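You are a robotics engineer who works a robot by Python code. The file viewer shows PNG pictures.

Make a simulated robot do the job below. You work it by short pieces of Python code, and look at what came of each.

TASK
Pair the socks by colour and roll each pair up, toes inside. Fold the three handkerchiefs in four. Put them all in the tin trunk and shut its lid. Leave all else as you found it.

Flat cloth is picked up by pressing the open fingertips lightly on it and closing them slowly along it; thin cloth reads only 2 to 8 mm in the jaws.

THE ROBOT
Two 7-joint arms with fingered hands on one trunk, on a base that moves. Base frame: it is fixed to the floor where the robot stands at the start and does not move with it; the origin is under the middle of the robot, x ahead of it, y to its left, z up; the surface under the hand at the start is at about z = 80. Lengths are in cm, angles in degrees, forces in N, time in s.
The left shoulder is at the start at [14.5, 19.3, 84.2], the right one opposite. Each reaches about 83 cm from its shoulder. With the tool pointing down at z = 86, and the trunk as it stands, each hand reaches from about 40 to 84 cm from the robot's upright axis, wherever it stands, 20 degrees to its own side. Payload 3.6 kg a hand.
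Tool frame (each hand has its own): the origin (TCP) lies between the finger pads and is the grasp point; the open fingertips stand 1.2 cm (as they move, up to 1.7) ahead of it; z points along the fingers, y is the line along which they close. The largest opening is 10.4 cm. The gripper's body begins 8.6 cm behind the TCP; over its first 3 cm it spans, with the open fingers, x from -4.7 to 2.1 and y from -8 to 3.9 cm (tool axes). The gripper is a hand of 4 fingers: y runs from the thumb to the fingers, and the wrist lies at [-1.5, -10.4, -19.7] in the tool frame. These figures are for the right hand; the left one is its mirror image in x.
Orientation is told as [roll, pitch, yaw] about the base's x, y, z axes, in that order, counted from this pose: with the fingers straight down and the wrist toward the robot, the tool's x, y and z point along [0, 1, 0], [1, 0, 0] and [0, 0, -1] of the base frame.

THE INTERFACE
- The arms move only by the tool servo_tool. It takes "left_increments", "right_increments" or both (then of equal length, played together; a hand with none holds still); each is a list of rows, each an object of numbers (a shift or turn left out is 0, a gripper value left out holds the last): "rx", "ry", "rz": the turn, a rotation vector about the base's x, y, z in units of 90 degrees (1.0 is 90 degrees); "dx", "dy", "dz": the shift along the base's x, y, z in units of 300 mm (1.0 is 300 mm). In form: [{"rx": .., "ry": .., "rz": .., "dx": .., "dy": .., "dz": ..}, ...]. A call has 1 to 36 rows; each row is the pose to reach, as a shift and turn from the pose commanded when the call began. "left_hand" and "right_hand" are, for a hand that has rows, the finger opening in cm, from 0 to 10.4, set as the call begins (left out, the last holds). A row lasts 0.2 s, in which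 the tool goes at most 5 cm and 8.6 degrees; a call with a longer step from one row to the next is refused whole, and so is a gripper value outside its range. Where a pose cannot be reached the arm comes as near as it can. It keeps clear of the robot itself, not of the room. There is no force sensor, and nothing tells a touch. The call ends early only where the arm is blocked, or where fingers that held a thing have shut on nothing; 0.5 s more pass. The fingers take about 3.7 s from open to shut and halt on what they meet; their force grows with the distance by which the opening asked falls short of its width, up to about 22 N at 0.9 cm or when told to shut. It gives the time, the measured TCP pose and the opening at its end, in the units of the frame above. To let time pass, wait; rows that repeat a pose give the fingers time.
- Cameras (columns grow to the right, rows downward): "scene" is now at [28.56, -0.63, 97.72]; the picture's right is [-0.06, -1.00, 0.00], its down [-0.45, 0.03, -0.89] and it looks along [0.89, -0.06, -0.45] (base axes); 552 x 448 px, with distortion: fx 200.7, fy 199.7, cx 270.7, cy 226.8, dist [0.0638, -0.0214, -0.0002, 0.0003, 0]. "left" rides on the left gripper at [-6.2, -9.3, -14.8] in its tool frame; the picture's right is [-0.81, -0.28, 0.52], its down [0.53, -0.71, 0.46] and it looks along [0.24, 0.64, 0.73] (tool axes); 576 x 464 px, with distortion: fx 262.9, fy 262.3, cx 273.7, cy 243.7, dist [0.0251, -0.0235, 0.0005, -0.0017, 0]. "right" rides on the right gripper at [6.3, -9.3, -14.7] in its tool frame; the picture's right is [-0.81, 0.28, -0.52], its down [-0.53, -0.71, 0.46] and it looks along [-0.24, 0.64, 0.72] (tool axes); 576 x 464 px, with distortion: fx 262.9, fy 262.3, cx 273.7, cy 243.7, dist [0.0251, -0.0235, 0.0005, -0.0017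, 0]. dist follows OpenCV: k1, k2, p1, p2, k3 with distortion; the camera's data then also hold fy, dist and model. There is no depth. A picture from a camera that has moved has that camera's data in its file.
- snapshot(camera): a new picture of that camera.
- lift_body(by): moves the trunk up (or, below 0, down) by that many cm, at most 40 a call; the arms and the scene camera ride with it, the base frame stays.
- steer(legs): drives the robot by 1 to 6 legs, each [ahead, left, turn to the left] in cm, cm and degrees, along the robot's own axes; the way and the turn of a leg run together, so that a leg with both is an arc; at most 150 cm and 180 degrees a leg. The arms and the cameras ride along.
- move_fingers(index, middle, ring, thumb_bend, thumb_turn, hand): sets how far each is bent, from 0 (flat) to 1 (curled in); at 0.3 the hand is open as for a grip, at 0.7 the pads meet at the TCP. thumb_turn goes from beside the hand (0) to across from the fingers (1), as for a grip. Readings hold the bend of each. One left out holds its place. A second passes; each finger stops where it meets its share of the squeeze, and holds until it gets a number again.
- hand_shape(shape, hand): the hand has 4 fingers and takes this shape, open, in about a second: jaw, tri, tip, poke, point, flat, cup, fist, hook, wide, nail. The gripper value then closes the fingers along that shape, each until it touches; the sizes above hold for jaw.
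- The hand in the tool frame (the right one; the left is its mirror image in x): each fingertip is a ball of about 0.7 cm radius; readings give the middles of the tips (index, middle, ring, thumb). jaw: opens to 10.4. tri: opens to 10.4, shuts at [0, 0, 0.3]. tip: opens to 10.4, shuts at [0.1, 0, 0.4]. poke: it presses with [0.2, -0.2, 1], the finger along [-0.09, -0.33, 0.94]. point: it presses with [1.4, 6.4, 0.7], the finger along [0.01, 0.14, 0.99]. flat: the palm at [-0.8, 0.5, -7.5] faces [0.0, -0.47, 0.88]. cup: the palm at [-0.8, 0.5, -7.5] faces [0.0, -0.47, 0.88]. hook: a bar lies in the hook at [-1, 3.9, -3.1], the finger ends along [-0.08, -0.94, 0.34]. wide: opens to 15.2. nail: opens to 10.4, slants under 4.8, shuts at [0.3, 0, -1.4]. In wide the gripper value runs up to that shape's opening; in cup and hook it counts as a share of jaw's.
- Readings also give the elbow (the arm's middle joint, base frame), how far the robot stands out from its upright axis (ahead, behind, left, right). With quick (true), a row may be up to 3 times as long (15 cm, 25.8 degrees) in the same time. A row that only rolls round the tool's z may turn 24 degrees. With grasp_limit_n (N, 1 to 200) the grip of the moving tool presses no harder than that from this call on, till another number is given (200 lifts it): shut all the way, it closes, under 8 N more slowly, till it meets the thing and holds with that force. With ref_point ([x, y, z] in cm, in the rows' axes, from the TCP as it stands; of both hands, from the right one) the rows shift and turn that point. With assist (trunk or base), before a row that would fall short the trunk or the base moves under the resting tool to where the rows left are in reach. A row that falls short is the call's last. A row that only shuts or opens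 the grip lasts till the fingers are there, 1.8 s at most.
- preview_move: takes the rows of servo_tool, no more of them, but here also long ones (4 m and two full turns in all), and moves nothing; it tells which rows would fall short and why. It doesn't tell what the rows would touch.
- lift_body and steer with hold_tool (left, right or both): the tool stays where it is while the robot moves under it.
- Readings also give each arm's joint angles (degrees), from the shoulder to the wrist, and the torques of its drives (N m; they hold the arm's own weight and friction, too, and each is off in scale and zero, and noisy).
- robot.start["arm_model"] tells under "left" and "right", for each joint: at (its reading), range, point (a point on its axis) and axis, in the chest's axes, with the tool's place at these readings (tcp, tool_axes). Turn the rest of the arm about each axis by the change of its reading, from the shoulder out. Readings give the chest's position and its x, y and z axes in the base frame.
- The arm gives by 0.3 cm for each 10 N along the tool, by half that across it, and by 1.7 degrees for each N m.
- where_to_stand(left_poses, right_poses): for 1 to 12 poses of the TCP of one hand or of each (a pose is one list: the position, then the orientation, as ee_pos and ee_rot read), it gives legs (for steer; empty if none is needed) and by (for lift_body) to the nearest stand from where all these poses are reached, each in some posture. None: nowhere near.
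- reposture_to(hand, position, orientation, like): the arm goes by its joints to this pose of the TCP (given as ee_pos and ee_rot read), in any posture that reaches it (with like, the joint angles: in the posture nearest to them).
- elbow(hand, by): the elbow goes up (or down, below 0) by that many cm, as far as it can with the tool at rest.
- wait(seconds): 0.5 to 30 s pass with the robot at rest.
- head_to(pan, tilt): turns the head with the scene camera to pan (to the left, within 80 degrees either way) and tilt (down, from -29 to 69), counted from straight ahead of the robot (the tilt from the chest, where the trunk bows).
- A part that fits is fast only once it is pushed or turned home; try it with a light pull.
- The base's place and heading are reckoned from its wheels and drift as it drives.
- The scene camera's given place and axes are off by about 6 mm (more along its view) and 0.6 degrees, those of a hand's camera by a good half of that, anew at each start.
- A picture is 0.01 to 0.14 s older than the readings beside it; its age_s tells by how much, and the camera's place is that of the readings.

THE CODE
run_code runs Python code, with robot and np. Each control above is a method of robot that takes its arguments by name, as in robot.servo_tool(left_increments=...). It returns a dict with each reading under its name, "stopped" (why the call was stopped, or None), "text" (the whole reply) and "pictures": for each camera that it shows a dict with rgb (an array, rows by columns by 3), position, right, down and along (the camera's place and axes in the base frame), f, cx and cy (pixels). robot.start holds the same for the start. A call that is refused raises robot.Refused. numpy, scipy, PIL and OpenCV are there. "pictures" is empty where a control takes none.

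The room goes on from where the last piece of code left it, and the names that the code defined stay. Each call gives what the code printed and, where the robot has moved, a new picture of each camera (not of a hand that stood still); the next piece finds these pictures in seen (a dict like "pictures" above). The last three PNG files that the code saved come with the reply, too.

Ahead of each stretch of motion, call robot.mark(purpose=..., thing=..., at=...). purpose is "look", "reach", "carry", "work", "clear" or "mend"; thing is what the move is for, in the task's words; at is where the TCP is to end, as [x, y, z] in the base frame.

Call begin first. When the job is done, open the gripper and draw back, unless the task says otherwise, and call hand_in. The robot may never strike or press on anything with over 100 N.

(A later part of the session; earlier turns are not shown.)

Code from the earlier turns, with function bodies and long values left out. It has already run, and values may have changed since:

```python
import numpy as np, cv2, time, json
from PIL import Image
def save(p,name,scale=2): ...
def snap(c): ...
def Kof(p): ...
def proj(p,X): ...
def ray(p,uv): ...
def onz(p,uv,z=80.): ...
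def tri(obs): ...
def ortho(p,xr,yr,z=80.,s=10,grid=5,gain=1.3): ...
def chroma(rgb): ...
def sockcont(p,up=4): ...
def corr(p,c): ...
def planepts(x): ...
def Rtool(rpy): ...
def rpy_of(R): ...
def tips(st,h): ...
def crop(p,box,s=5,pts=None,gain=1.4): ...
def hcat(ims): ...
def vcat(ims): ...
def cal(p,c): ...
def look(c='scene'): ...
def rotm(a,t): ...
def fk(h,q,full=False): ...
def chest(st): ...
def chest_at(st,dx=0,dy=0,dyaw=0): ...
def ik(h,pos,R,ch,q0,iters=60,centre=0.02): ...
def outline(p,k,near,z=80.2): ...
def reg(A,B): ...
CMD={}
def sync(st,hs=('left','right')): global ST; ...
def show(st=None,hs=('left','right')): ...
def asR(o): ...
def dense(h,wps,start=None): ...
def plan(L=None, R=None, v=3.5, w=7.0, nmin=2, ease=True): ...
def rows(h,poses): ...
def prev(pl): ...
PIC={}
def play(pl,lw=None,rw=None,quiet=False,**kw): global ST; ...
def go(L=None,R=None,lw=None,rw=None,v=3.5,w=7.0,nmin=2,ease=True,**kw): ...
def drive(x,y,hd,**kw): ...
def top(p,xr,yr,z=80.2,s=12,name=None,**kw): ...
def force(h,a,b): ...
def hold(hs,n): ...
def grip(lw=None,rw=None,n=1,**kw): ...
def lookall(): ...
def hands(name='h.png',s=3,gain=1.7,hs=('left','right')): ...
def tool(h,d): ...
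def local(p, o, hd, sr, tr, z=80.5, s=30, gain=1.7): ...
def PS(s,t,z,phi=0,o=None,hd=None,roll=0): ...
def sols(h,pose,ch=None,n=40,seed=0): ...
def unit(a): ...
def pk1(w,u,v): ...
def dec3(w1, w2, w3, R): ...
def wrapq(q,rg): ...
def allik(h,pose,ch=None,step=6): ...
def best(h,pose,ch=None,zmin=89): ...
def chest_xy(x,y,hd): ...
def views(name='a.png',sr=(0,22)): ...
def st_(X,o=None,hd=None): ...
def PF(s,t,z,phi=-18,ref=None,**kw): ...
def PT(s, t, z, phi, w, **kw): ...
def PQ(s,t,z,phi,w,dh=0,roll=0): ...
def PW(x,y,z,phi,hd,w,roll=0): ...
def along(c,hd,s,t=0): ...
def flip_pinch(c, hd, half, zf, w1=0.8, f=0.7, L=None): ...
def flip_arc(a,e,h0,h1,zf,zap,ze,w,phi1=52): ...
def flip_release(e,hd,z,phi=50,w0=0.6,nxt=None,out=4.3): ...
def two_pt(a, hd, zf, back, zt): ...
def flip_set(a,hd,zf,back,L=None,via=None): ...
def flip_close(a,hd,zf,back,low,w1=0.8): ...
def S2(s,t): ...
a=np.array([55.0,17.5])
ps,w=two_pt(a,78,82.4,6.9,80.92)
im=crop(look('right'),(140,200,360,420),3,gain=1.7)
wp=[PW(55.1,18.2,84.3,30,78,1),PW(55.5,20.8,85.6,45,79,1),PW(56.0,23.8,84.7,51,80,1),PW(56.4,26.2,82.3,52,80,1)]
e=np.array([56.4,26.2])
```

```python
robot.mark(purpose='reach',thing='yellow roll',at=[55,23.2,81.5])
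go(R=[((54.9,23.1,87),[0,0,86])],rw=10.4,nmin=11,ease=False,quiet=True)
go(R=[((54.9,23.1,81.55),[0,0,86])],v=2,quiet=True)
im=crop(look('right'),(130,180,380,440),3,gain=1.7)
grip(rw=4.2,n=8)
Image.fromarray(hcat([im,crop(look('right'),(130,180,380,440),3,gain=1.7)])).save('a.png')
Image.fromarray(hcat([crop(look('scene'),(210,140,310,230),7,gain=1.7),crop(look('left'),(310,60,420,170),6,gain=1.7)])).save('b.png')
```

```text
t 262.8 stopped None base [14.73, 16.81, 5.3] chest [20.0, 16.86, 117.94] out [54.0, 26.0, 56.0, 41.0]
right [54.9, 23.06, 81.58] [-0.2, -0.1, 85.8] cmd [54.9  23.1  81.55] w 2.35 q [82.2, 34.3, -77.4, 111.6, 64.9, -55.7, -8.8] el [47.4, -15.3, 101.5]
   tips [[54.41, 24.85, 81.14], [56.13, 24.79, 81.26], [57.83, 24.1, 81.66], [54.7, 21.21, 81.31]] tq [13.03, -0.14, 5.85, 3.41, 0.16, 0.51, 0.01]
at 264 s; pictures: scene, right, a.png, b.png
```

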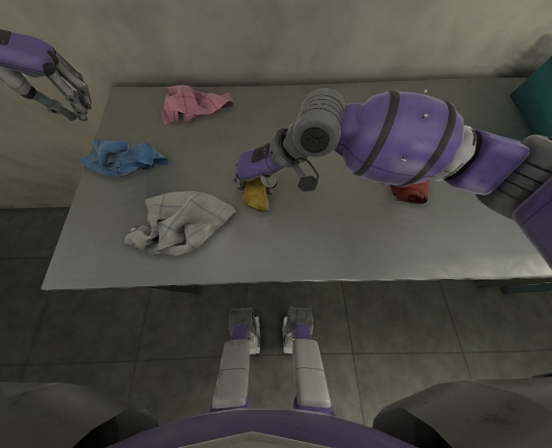

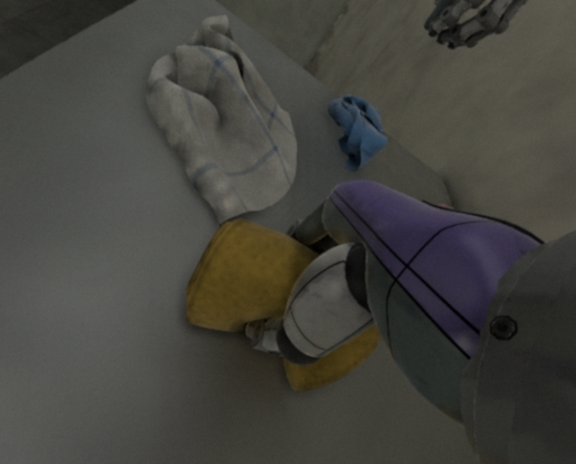

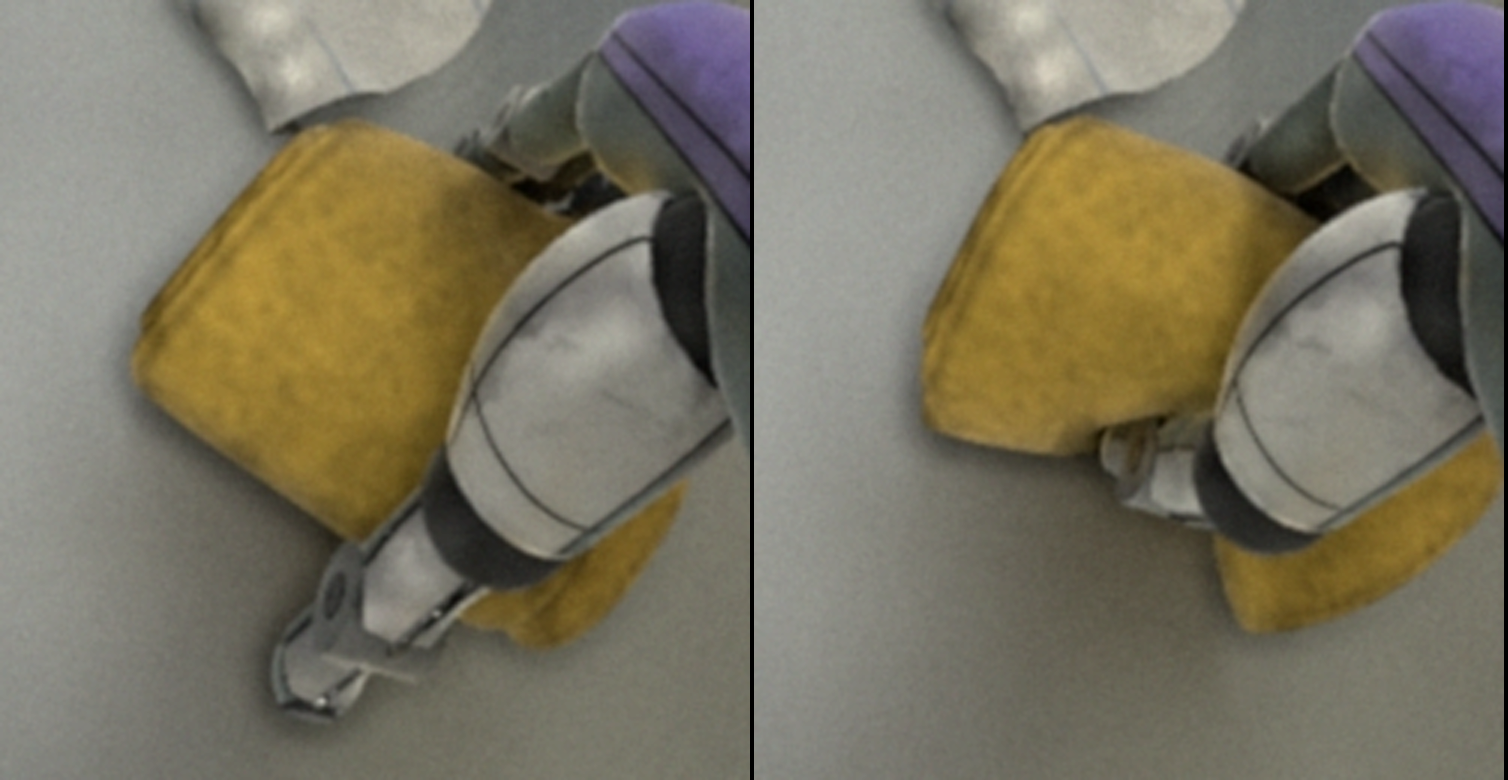

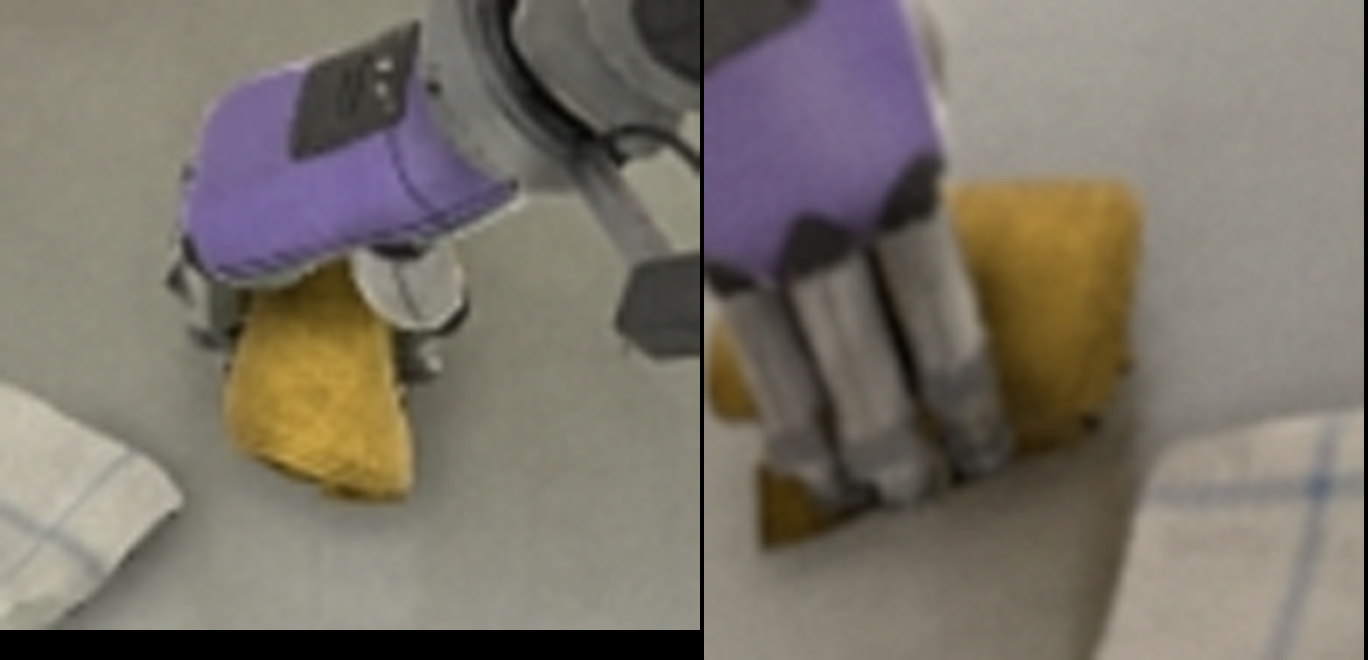

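```python
robot.mark(purpose='carry',thing='yellow roll',at=[77,-2,81.7])
pl=plan(R=[((55.5,22.3,85.5),None),((66,10,87),None),((76.5,-1.5,85),[0,0,84]),((77,-2,81.7),[0,0,84])],v=3.2)
if prev(pl):
    play(pl,quiet=True)
    im=crop(look('right'),(130,180,380,440),3,gain=1.7)
    robot.mark(purpose='clear',thing='yellow roll',at=[72,2,90])
    grip(rw=9.5,n=11,quiet=True)
    go(R=[((76.5,-1.8,87),None),((70,6,91),[0,0,88])],v=3.2)
    lookall()
    Image.fromarray(hcat([im,crop(PIC['right'],(200,150,576,464),2,gain=1.7)])).save('a.png')
    top(PIC['scene'],(32,95),(-20,72),z=80.5,s=14,name='b.png')
```

```text
15 rows: every row is in reach
right fingertips at the last pose, as now bent (base frame): [[76.6, -0.2, 81.3], [78.3, -0.4, 81.4], [79.9, -1.0, 81.7], [76.8, -3.9, 81.4]]
t 272.3 stopped None base [14.73, 16.82, 5.3] chest [20.0, 16.86, 117.96] out [60.0, 26.0, 56.0, 48.0]
right [70.02, 5.96, 91.02] [-0.1, 0.1, 87.9] cmd [70.  6. 91.] w 9.45 q [93.8, 46.2, -64.3, 85.5, 100.9, -71.6, -51.3] el [47.3, -20.8, 108.5]
   tips [[69.62, 11.34, 90.59], [71.39, 11.35, 90.67], [72.92, 11.32, 90.97], [69.76, 0.34, 90.78]] tq [15.54, 2.09, 7.01, 1.63, 0.61, 0.31, -0.04]
at 272 s; pictures: scene, right, a.png, b.png
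```

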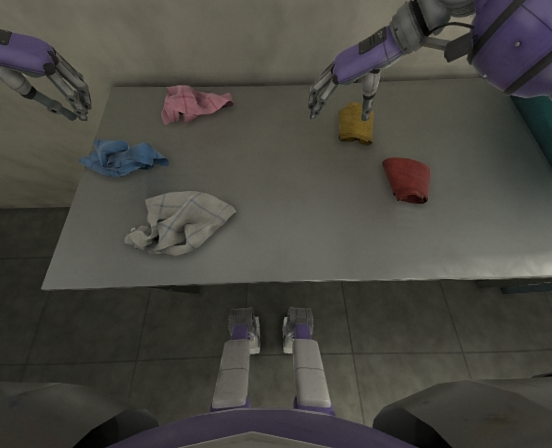

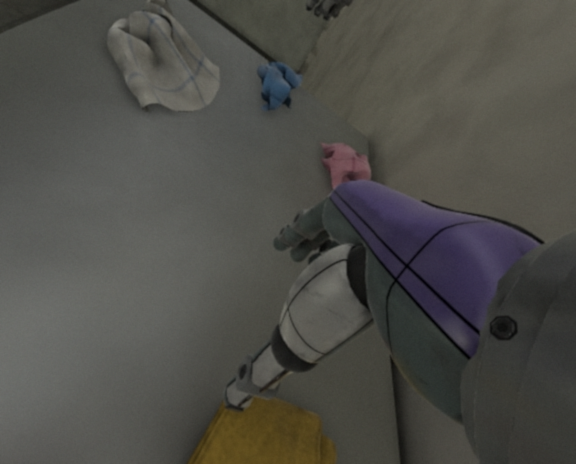

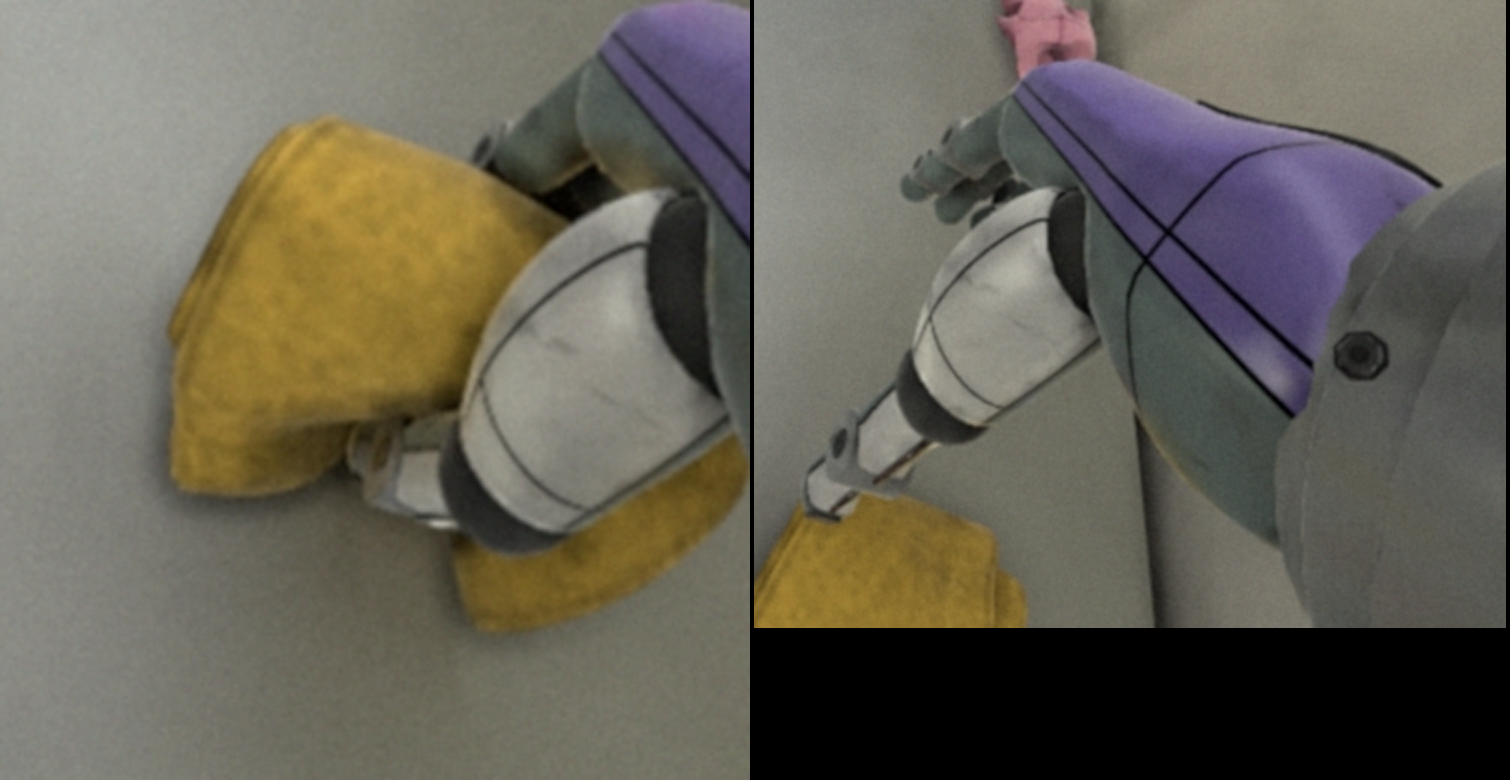

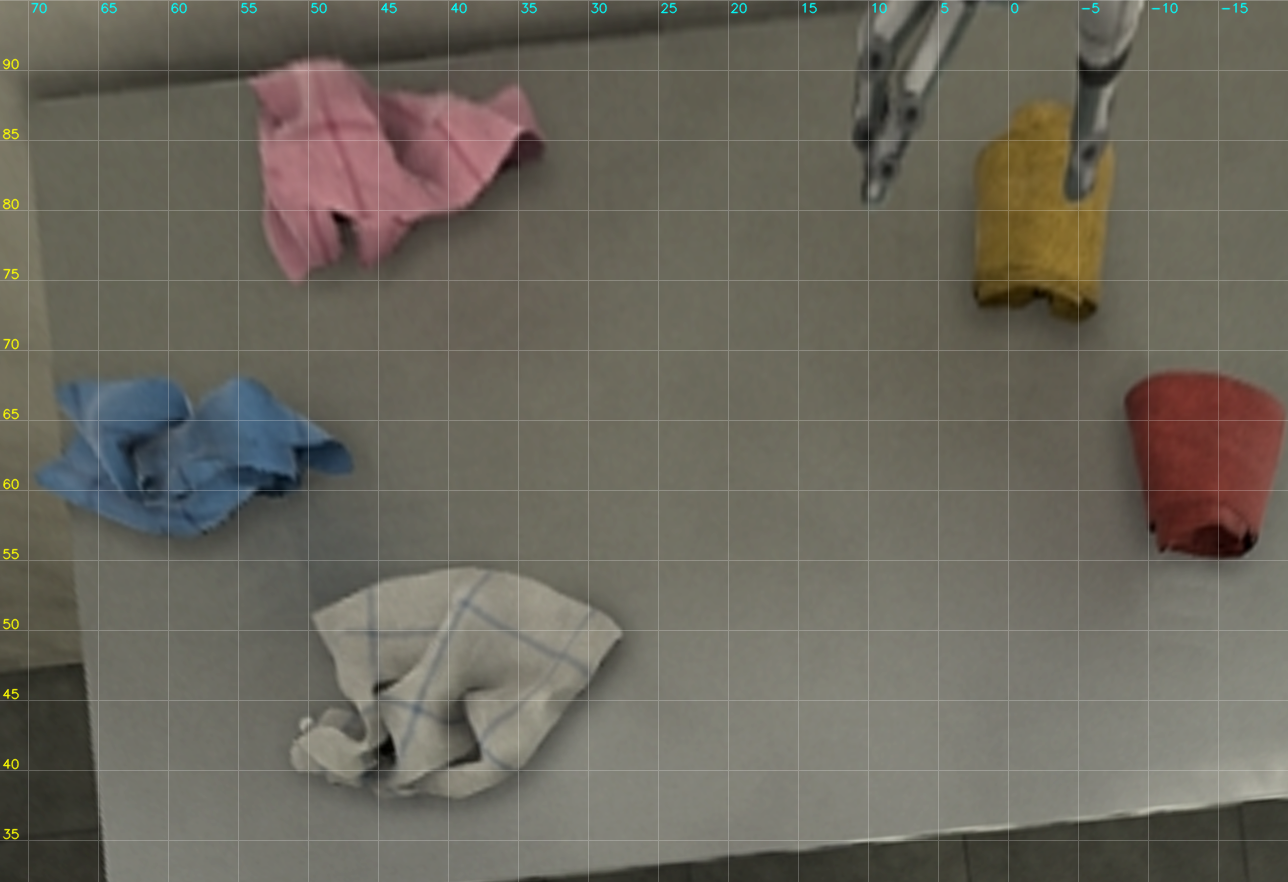

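```python
def corner_pose(c,hd,z,w=3.4,inset=0.7):
    a=along(c,hd,inset+w/2+.72);return (np.array([*a,z]),Rtool([0,0,hd]))
A=np.array([49.7,27.6]);B=np.array([51.0,49.6])
pl=plan(L=[((55,51,91),[0,0,-88]),corner_pose(B,-100,85.5)],R=[((58,21,90),[0,0,92]),corner_pose(A,95,85.5)],v=3.5)
if prev(pl):
    robot.mark(purpose='reach',thing='corners of the white handkerchief',at=corner_pose(A,95,81.1)[0].tolist())
    play(pl,lw=3.4,rw=3.4)
    lookall()
    Image.fromarray(hcat([top(PIC[c],(36,60),(22,56),z=80.3,s=19,grid=2,gain=1.6) for c in('left','right')])).save('a.png')
    hands()
```

```text
12 rows: every row is in reach
left fingertips at the last pose, as now bent (base frame): [[49.7, 45.8, 85.1], [51.4, 45.4, 85.1], [53.1, 45.1, 85.5], [50.6, 47.4, 85.2]]
right fingertips at the last pose, as now bent (base frame): [[48.4, 36.0, 85.1], [50.1, 36.2, 85.1], [51.6, 36.4, 85.5], [49.9, 25.1, 85.2]]
t 275.1 stopped None base [14.73, 16.81, 5.3] chest [19.99, 16.87, 117.97] out [48.0, 26.0, 54.0, 34.0]
left [50.46, 46.49, 85.54] [0.1, 0.1, -99.7] cmd [50.46 46.53 85.5 ] w 3.49 q [53.3, 65.4, -31.2, 105.4, 103.9, -84.9, -79.1] el [25.9, 64.6, 105.1]
   tips [[49.41, 44.26, 85.18], [51.1, 43.94, 85.11], [52.75, 43.72, 85.56], [50.85, 48.98, 85.21]] tq [7.04, 8.1, 6.85, 1.35, 0.84, 0.1, 0.12]
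right [49.4, 30.7, 85.51] [-0.1, 0.2, 95.1] cmd [49.43 30.71 85.5 ] w 3.32 q [87.9, 21.1, -80.6, 112.9, 64.8, -61.7, -2.8] el [50.5, -8.3, 102.3]
   tips [[48.55, 33.04, 85.02], [50.31, 33.2, 85.1], [51.92, 33.49, 85.53], [49.63, 28.22, 85.2]] tq [12.95, -1.24, 6.28, 3.44, 0.08, 0.72, 0.02]
at 275 s; pictures: scene, right, left, a.png, h.png
```

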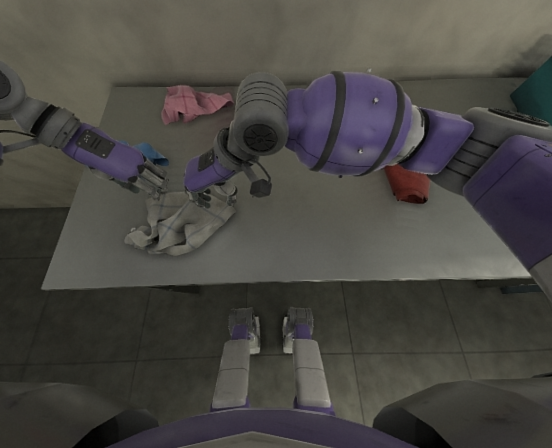

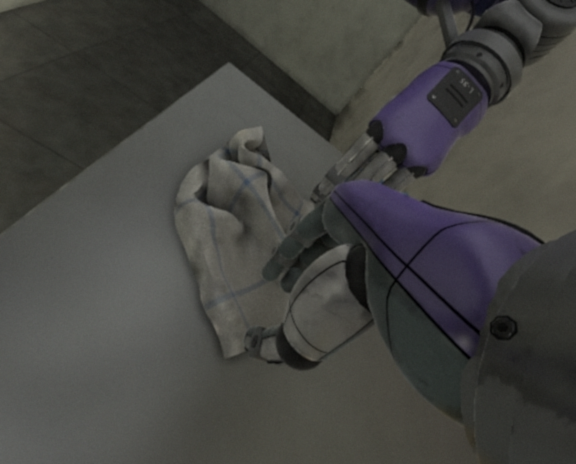

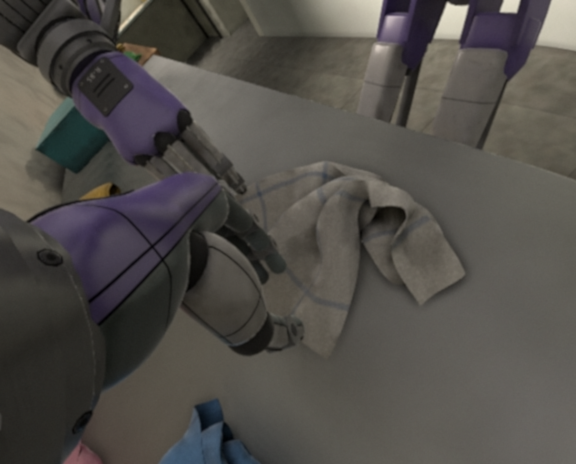

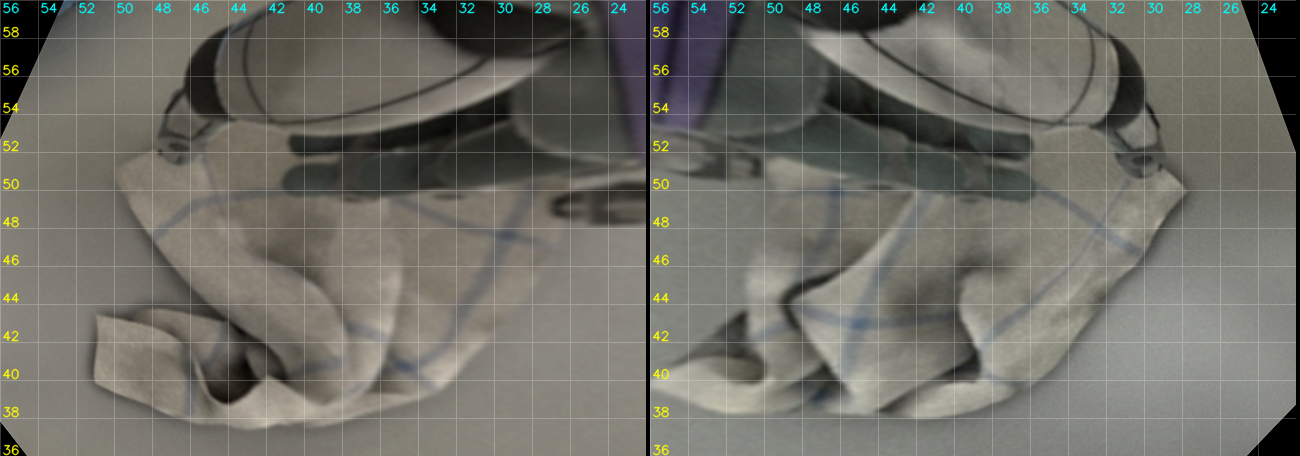

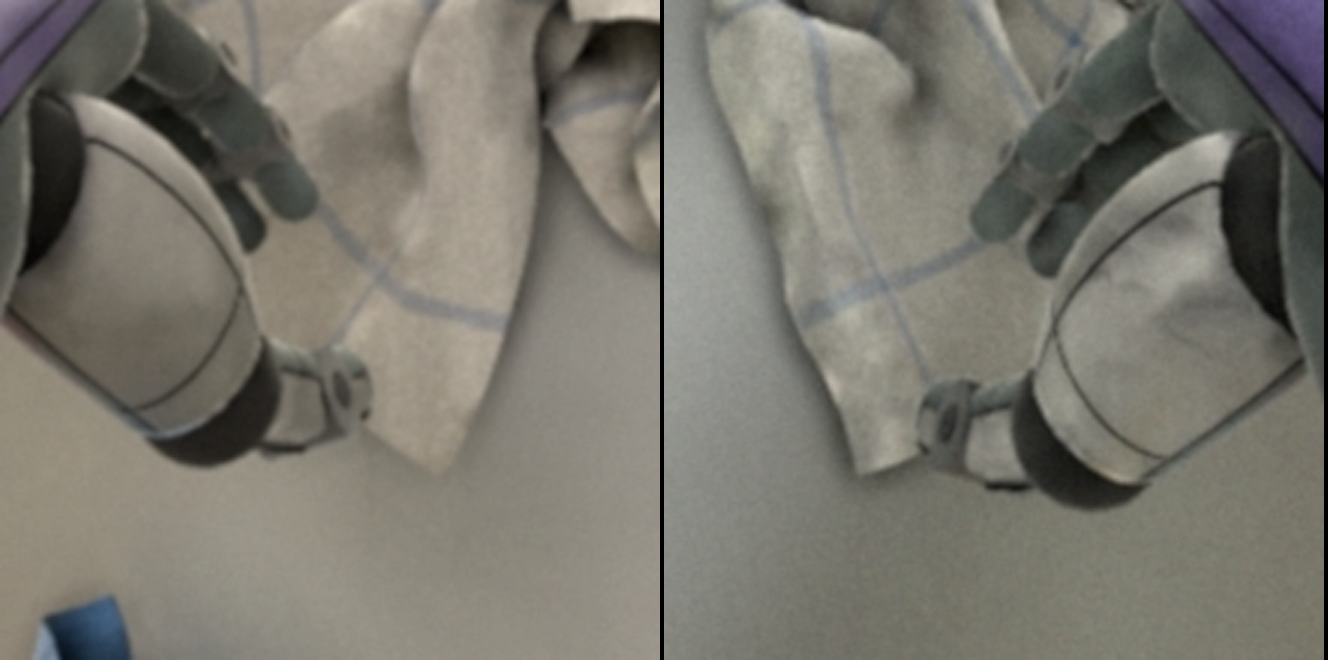

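```python
A=np.array([49.9,27.8]);B=np.array([50.7,49.9])
go(L=[corner_pose(B,-102,81.05)],R=[corner_pose(A,97,81.05)],v=1.6)
grip(0,0)
hands()
```

```text
t 276.5 stopped None base [14.73, 16.81, 5.3] chest [19.95, 16.83, 118.0] out [47.0, 26.0, 54.0, 33.0]
left [50.04, 46.82, 81.16] [0.1, 0.0, -101.7] cmd [50.05 46.85 81.05] w 3.51 q [50.2, 62.9, -33.1, 101.2, 100.8, -83.1, -85.5] el [25.7, 63.9, 103.5]
   tips [[49.03, 44.62, 80.85], [50.71, 44.38, 80.87], [52.23, 43.97, 81.18], [50.51, 49.3, 80.83]] tq [6.71, 7.57, 5.5, 1.22, 0.44, -0.08, -0.01]
right [49.5, 30.9, 81.25] [-0.1, 0.1, 96.8] cmd [49.52 30.9  81.05] w 3.35 q [84.9, 20.6, -84.0, 107.8, 63.7, -56.8, -8.3] el [49.6, -8.1, 100.8]
   tips [[48.58, 33.22, 80.76], [50.34, 33.43, 80.85], [51.94, 33.76, 81.27], [49.81, 28.43, 80.93]] tq [12.21, -2.03, 4.56, 2.48, 0.07, 0.29, 0.0]
t 279.0 stopped None base [14.74, 16.82, 5.3] chest [19.96, 16.83, 117.99] out [47.0, 26.0, 54.0, 33.0]
left [50.05, 46.79, 81.27] [0.2, 0.0, -101.8] cmd [50.05 46.85 81.05] w 0.0 q [50.3, 63.0, -33.0, 101.4, 100.9, -83.1, -85.4] el [25.7, 63.9, 103.6]
   tips [[49.37, 46.54, 80.91], [51.28, 46.34, 80.72], [52.83, 46.38, 81.24], [50.3, 47.73, 80.76]] tq [5.7, 8.1, 4.51, 0.51, -0.08, -0.05, -0.03]
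right [49.51, 30.93, 81.2] [-0.1, 0.0, 96.8] cmd [49.52 30.9  81.05] w 0.0 q [84.8, 20.6, -84.0, 107.8, 63.6, -56.6, -8.4] el [49.6, -8.1, 100.8]
   tips [[48.86, 31.2, 80.82], [50.79, 31.07, 80.84], [52.16, 31.27, 81.11], [49.72, 31.06, 81.02]] tq [12.09, -0.62, 4.84, 3.05, 0.14, 0.19, -0.03]
at 279 s; pictures: scene, right, left, h.png
```

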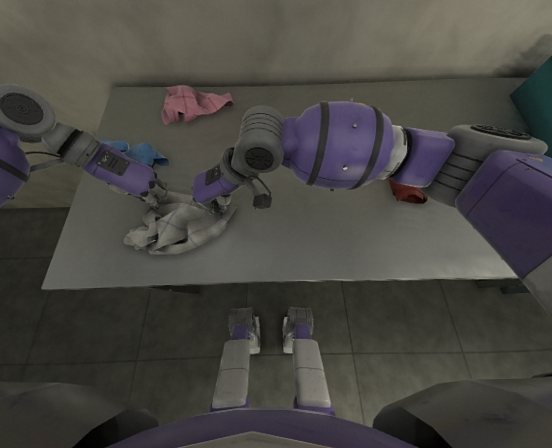

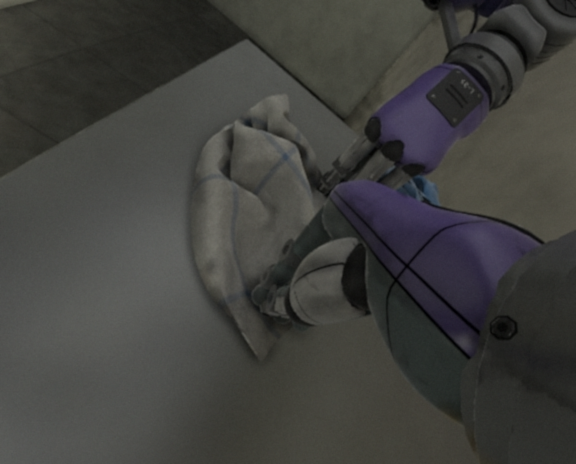

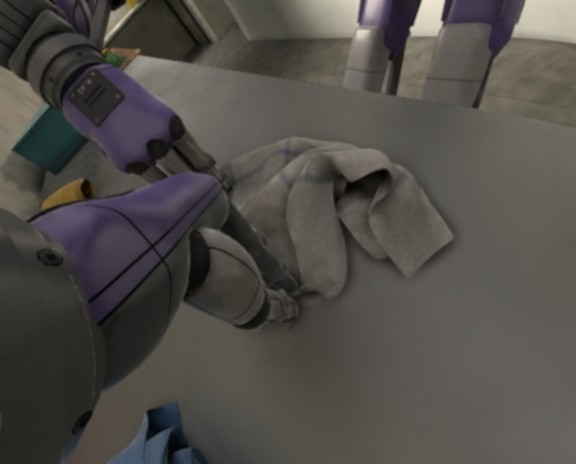

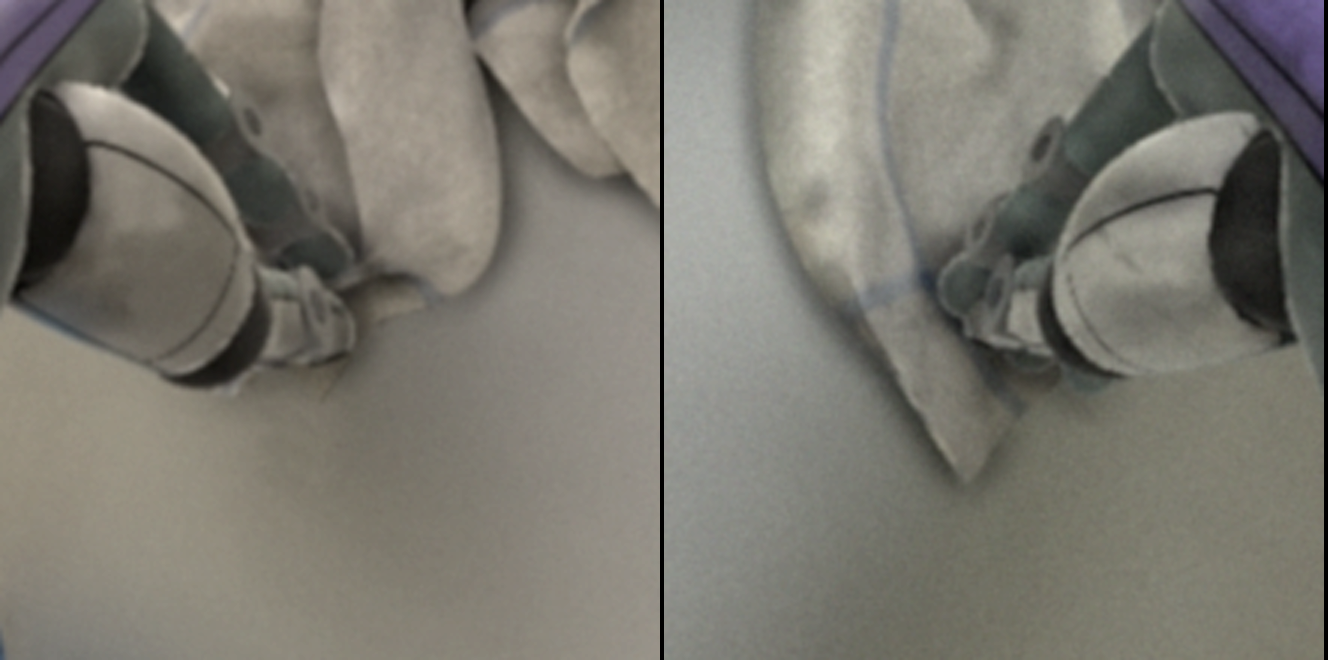

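```python
p=look('right');A=onz(p,[(260.3,361.7)],80.2)[0][:2];print(A,onz(p,[(280,337),(223,303)],80.3))
def corner_pose(c,hd,z,w=3.4,inset=0.7,phi=-3):
    a=along(c,hd,inset+w/2+.72);return (np.array([*a,z]),Rtool([0,phi,hd]))
robot.mark(purpose='mend',thing='corner of the white handkerchief',at=corner_pose(A,100,81)[0].tolist())
go(R=[(CMD['right'][0]+[0,0,1.6],None)],v=1,quiet=True)
go(R=[corner_pose(A,100,83,3.6,1.0)],rw=3.6,nmin=7,ease=False)
hands(hs=('right',))
```

```text
[51.15473207 27.71190588] [[51.7283379  29.80673021 80.3       ]
 [47.13011386 29.39970188 80.3       ]]
t 284.2 stopped None base [14.74, 16.81, 5.3] chest [19.97, 16.83, 117.99] out [47.0, 26.0, 54.0, 34.0]
right [50.49, 31.11, 82.99] [0.0, -2.9, 99.9] cmd [50.54 31.18 83.  ] w 3.47 q [86.0, 21.4, -81.8, 106.6, 70.4, -55.5, -15.6] el [49.9, -8.5, 101.5]
   tips [[49.54, 33.51, 82.68], [51.14, 33.74, 82.77], [52.84, 34.08, 83.08], [50.98, 28.55, 82.61]] tq [13.15, -1.48, 6.49, 3.4, 0.3, 0.72, -0.02]
at 284 s; pictures: scene, right, h.png
```

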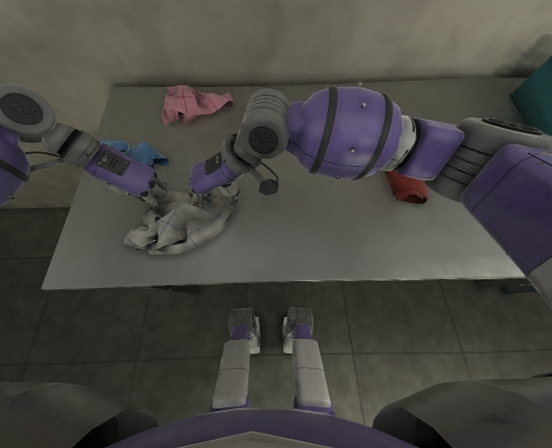

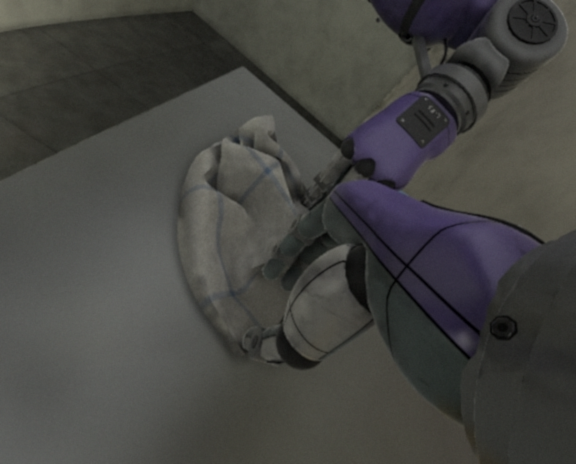

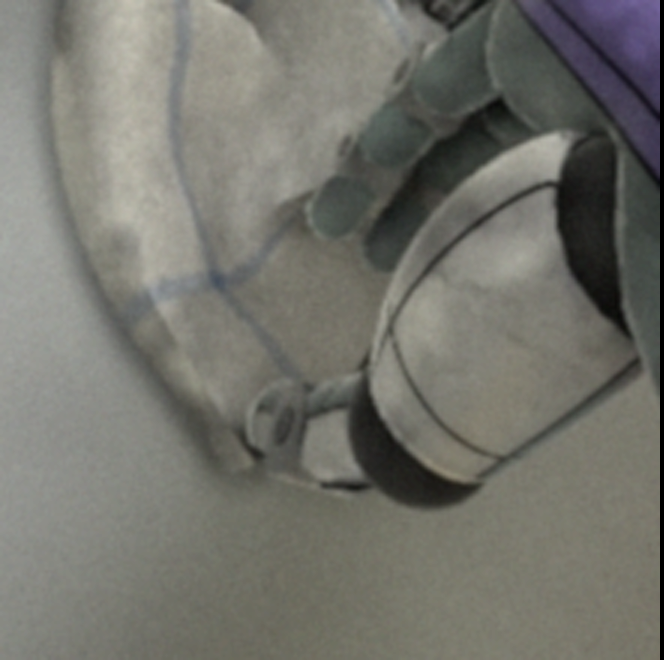

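```python
lookall()
def enh(p,box,s=5):
    x0,y0,x1,y1=box
    im=cv2.fastNlMeansDenoisingColored(p['rgb'],None,3,3,5,15)[y0:y1,x0:x1]
    im=cv2.resize(im,None,fx=s,fy=s,interpolation=cv2.INTER_CUBIC).astype(np.float32)
    lo,hi=np.percentile(im,[0.5,99.7]);return np.clip((im-lo)/(hi-lo)*255,0,255).astype(np.uint8)
Image.fromarray(hcat([enh(PIC['right'],(165,230,300,380),6),enh(PIC['scene'],(170,180,250,260),8)])).save('a.png')
```

```text
at 284 s; pictures: a.png
```

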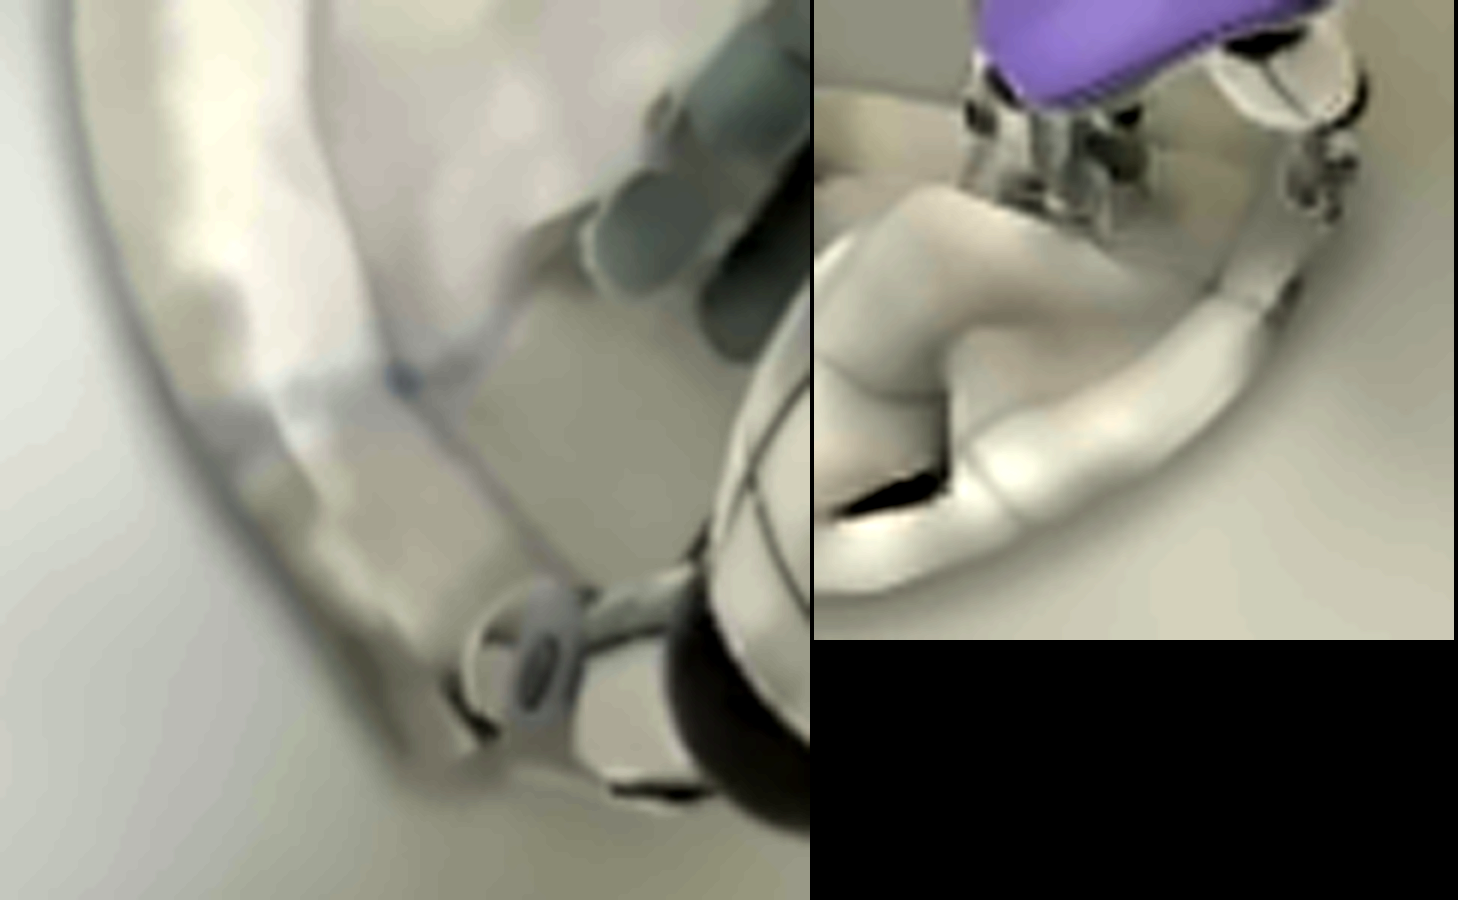

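```python
go(R=[corner_pose(np.array([50.7,27.8]),100,80.9,3.6,1.0)],v=1)
im=crop(look('right'),(160,200,380,420),3,gain=1.7)
grip(rw=0)
Image.fromarray(hcat([im,crop(look('right'),(160,200,380,420),3,gain=1.7)])).save('a.png')
```

```text
t 285.6 stopped None base [14.74, 16.81, 5.3] chest [19.94, 16.81, 117.99] out [47.0, 26.0, 54.0, 34.0]
right [50.14, 31.28, 81.31] [-0.1, -2.6, 99.9] cmd [50.09 31.27 80.9 ] w 3.86 q [84.3, 20.9, -82.8, 105.3, 68.5, -54.4, -16.1] el [49.5, -8.2, 100.7]
   tips [[49.19, 33.68, 80.98], [50.79, 33.91, 81.07], [52.49, 34.25, 81.39], [50.7, 28.61, 80.97]] tq [10.24, -1.82, 3.28, 2.01, 0.05, 0.31, -0.1]
t 286.7 stopped None base [14.73, 16.81, 5.3] chest [19.95, 16.83, 117.99] out [47.0, 26.0, 54.0, 34.0]
right [50.05, 31.27, 81.01] [0.0, -2.9, 99.9] cmd [50.09 31.27 80.9 ] w 1.43 q [83.9, 21.1, -82.9, 105.2, 68.6, -53.8, -16.6] el [49.4, -8.3, 100.5]
   tips [[49.24, 32.32, 80.76], [50.94, 32.43, 80.84], [52.59, 32.93, 81.08], [49.91, 31.14, 81.24]] tq [13.16, -1.19, 5.68, 3.41, 0.12, 0.4, -0.01]
at 287 s; pictures: scene, right, a.png
```

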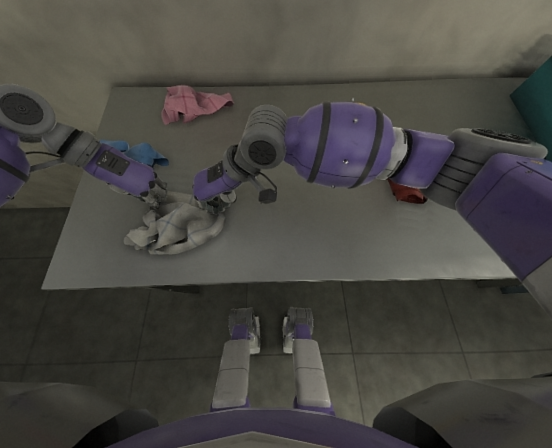

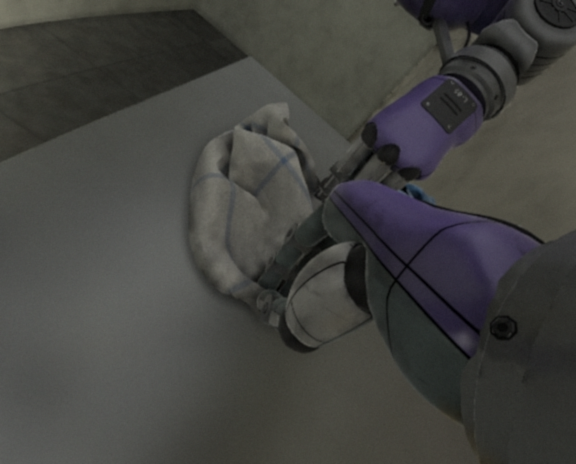

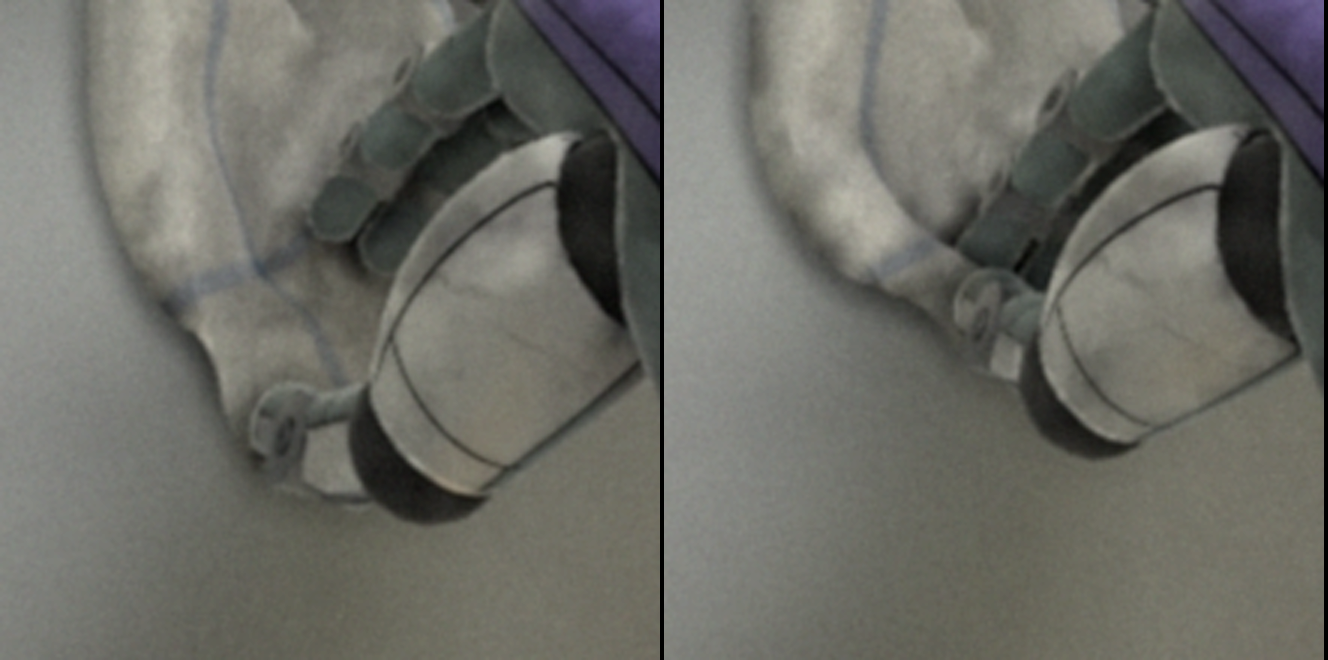

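```python
robot.mark(purpose='carry',thing='white handkerchief',at=[55,20,108])
go(L=[((50.1,46.9,81.8),None),((50.5,47.3,88),[0,0,-108])],R=[((50.1,31.3,81.8),None),((50.5,30.3,88),[0,0,106])],v=1.6)
lookall()
Image.fromarray(hcat([crop(PIC['left'],(200,130,480,420),2.5,gain=1.7),crop(PIC['right'],(100,130,380,420),2.5,gain=1.7)])).save('a.png')
Image.fromarray(crop(PIC['scene'],(90,130,270,270),6,gain=1.6)).save('b.png')
```

```text
!! stopped in row 7 (right hand): the held thing left the tool; the commanded pose is now the measured one [] ["left joints allow a turn about the tool's z of: [120.0, -70.0]", "right joints allow a turn about the tool's z of: [160.0, -160.0]"]
t 288.7 stopped stopped in row 7 (right hand): the held thing left the tool; the commanded pose is now the measured one base [14.73, 16.82, 5.3] chest [19.98, 16.86, 118.04] out [49.0, 26.0, 54.0, 34.0]
left [50.55, 47.28, 87.98] [0.1, 0.1, -108.0] cmd [50.55 47.28 87.98] w 0.0 q [59.2, 64.3, -32.6, 103.5, 106.0, -93.2, -84.0] el [27.3, 64.4, 105.6]
   tips [[49.77, 47.24, 87.66], [51.71, 46.78, 87.42], [53.27, 46.58, 87.95], [50.9, 48.19, 87.47]] tq [7.39, 7.3, 6.3, 0.71, 0.83, 0.03, -0.02]
right [50.52, 30.29, 88.01] [0.0, -0.2, 106.0] cmd [50.52 30.29 88.01] w 0.0 q [92.9, 20.8, -79.7, 108.4, 79.4, -62.5, -19.0] el [51.71, -8.0, 104.8]
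   tips [[49.73, 30.61, 87.67], [51.52, 31.01, 87.62], [53.16, 31.36, 88.0], [50.59, 30.58, 88.01]] tq [13.84, -1.95, 6.67, 2.54, 0.27, 0.59, 0.02]
Traceback (most recent call last):
  File "code86", line 3, in <module>
    go(L=[((50.1,46.9,81.8),None),((50.5,47.3,88),[0,0,-108])],R=[((50.1,31.3,81.8),None),((50.5,30.3,88),[0,0,106])],v=1.6)
    ~~^^^^^^^^^^^^^^^^^^^^^^^^^^^^^^^^^^^^^^^^^^^^^^^^^^^^^^^^^^^^^^^^^^^^^^^^^^^^^^^^^^^^^^^^^^^^^^^^^^^^^^^^^^^^^^^^^^^^^^
  File "code11", line 68, in go
    def go(L=None,R=None,lw=None,rw=None,v=3.5,w=7.0,nmin=2,ease=True,**kw): return play(plan(L,R,v,w,nmin,ease),lw,rw,**kw)
                                                                                    ~~~~^^^^^^^^^^^^^^^^^^^^^^^^^^^^^^^^^^^^
  File "code11", line 65, in play
    sync(r,list(pl));show(r,list(pl));raise RuntimeError('stopped')
                                      ^^^^^^^^^^^^^^^^^^^^^^^^^^^^^
RuntimeError: stopped
at 289 s; pictures: scene, right, left
```

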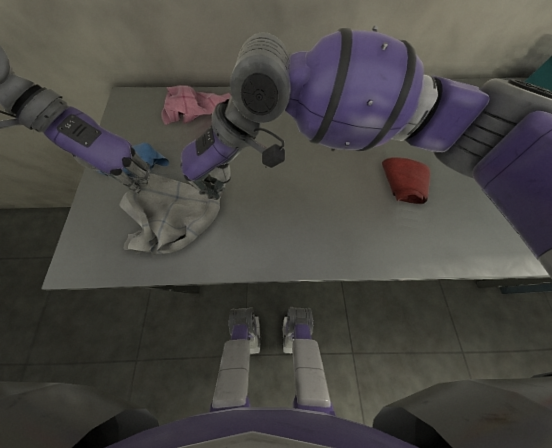

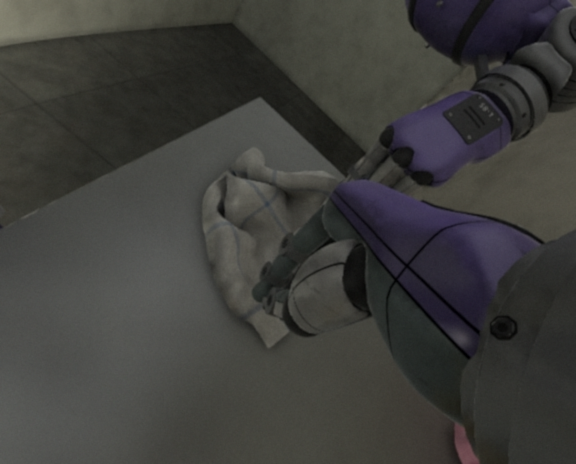

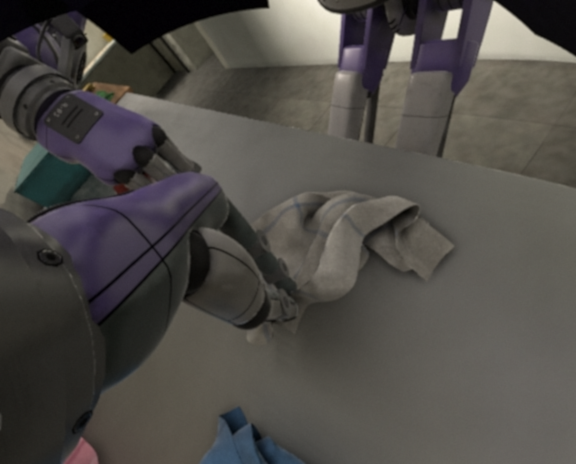

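```python
robot.mark(purpose='mend',thing='corner of the white handkerchief',at=[50,31,81])
ST=robot.hand_shape(shape='tip',hand='right');print(ST['right_fingertips'],ST['right_width'])
lookall()
Image.fromarray(hcat([crop(PIC['right'],(160,130,400,420),3,gain=1.7),top(PIC['right'],(38,60),(22,48),z=80.2,s=24,grid=2,gain=1.6)])).save('a.png')
Image.fromarray(hcat([crop(PIC['scene'],(100,150,250,270),5,gain=1.6),top(PIC['scene'],(38,60),(22,48),z=80.2,s=24,grid=2,gain=1.6)])).save('b.png')
```

```text
[[0.21, 5.73, 0.34], [-1.06, -0.38, -4.57], [-2.55, -0.76, -5.39], [-0.1, -5.56, 0.14]] 9.37
at 290 s; pictures: scene, right, a.png, b.png
```

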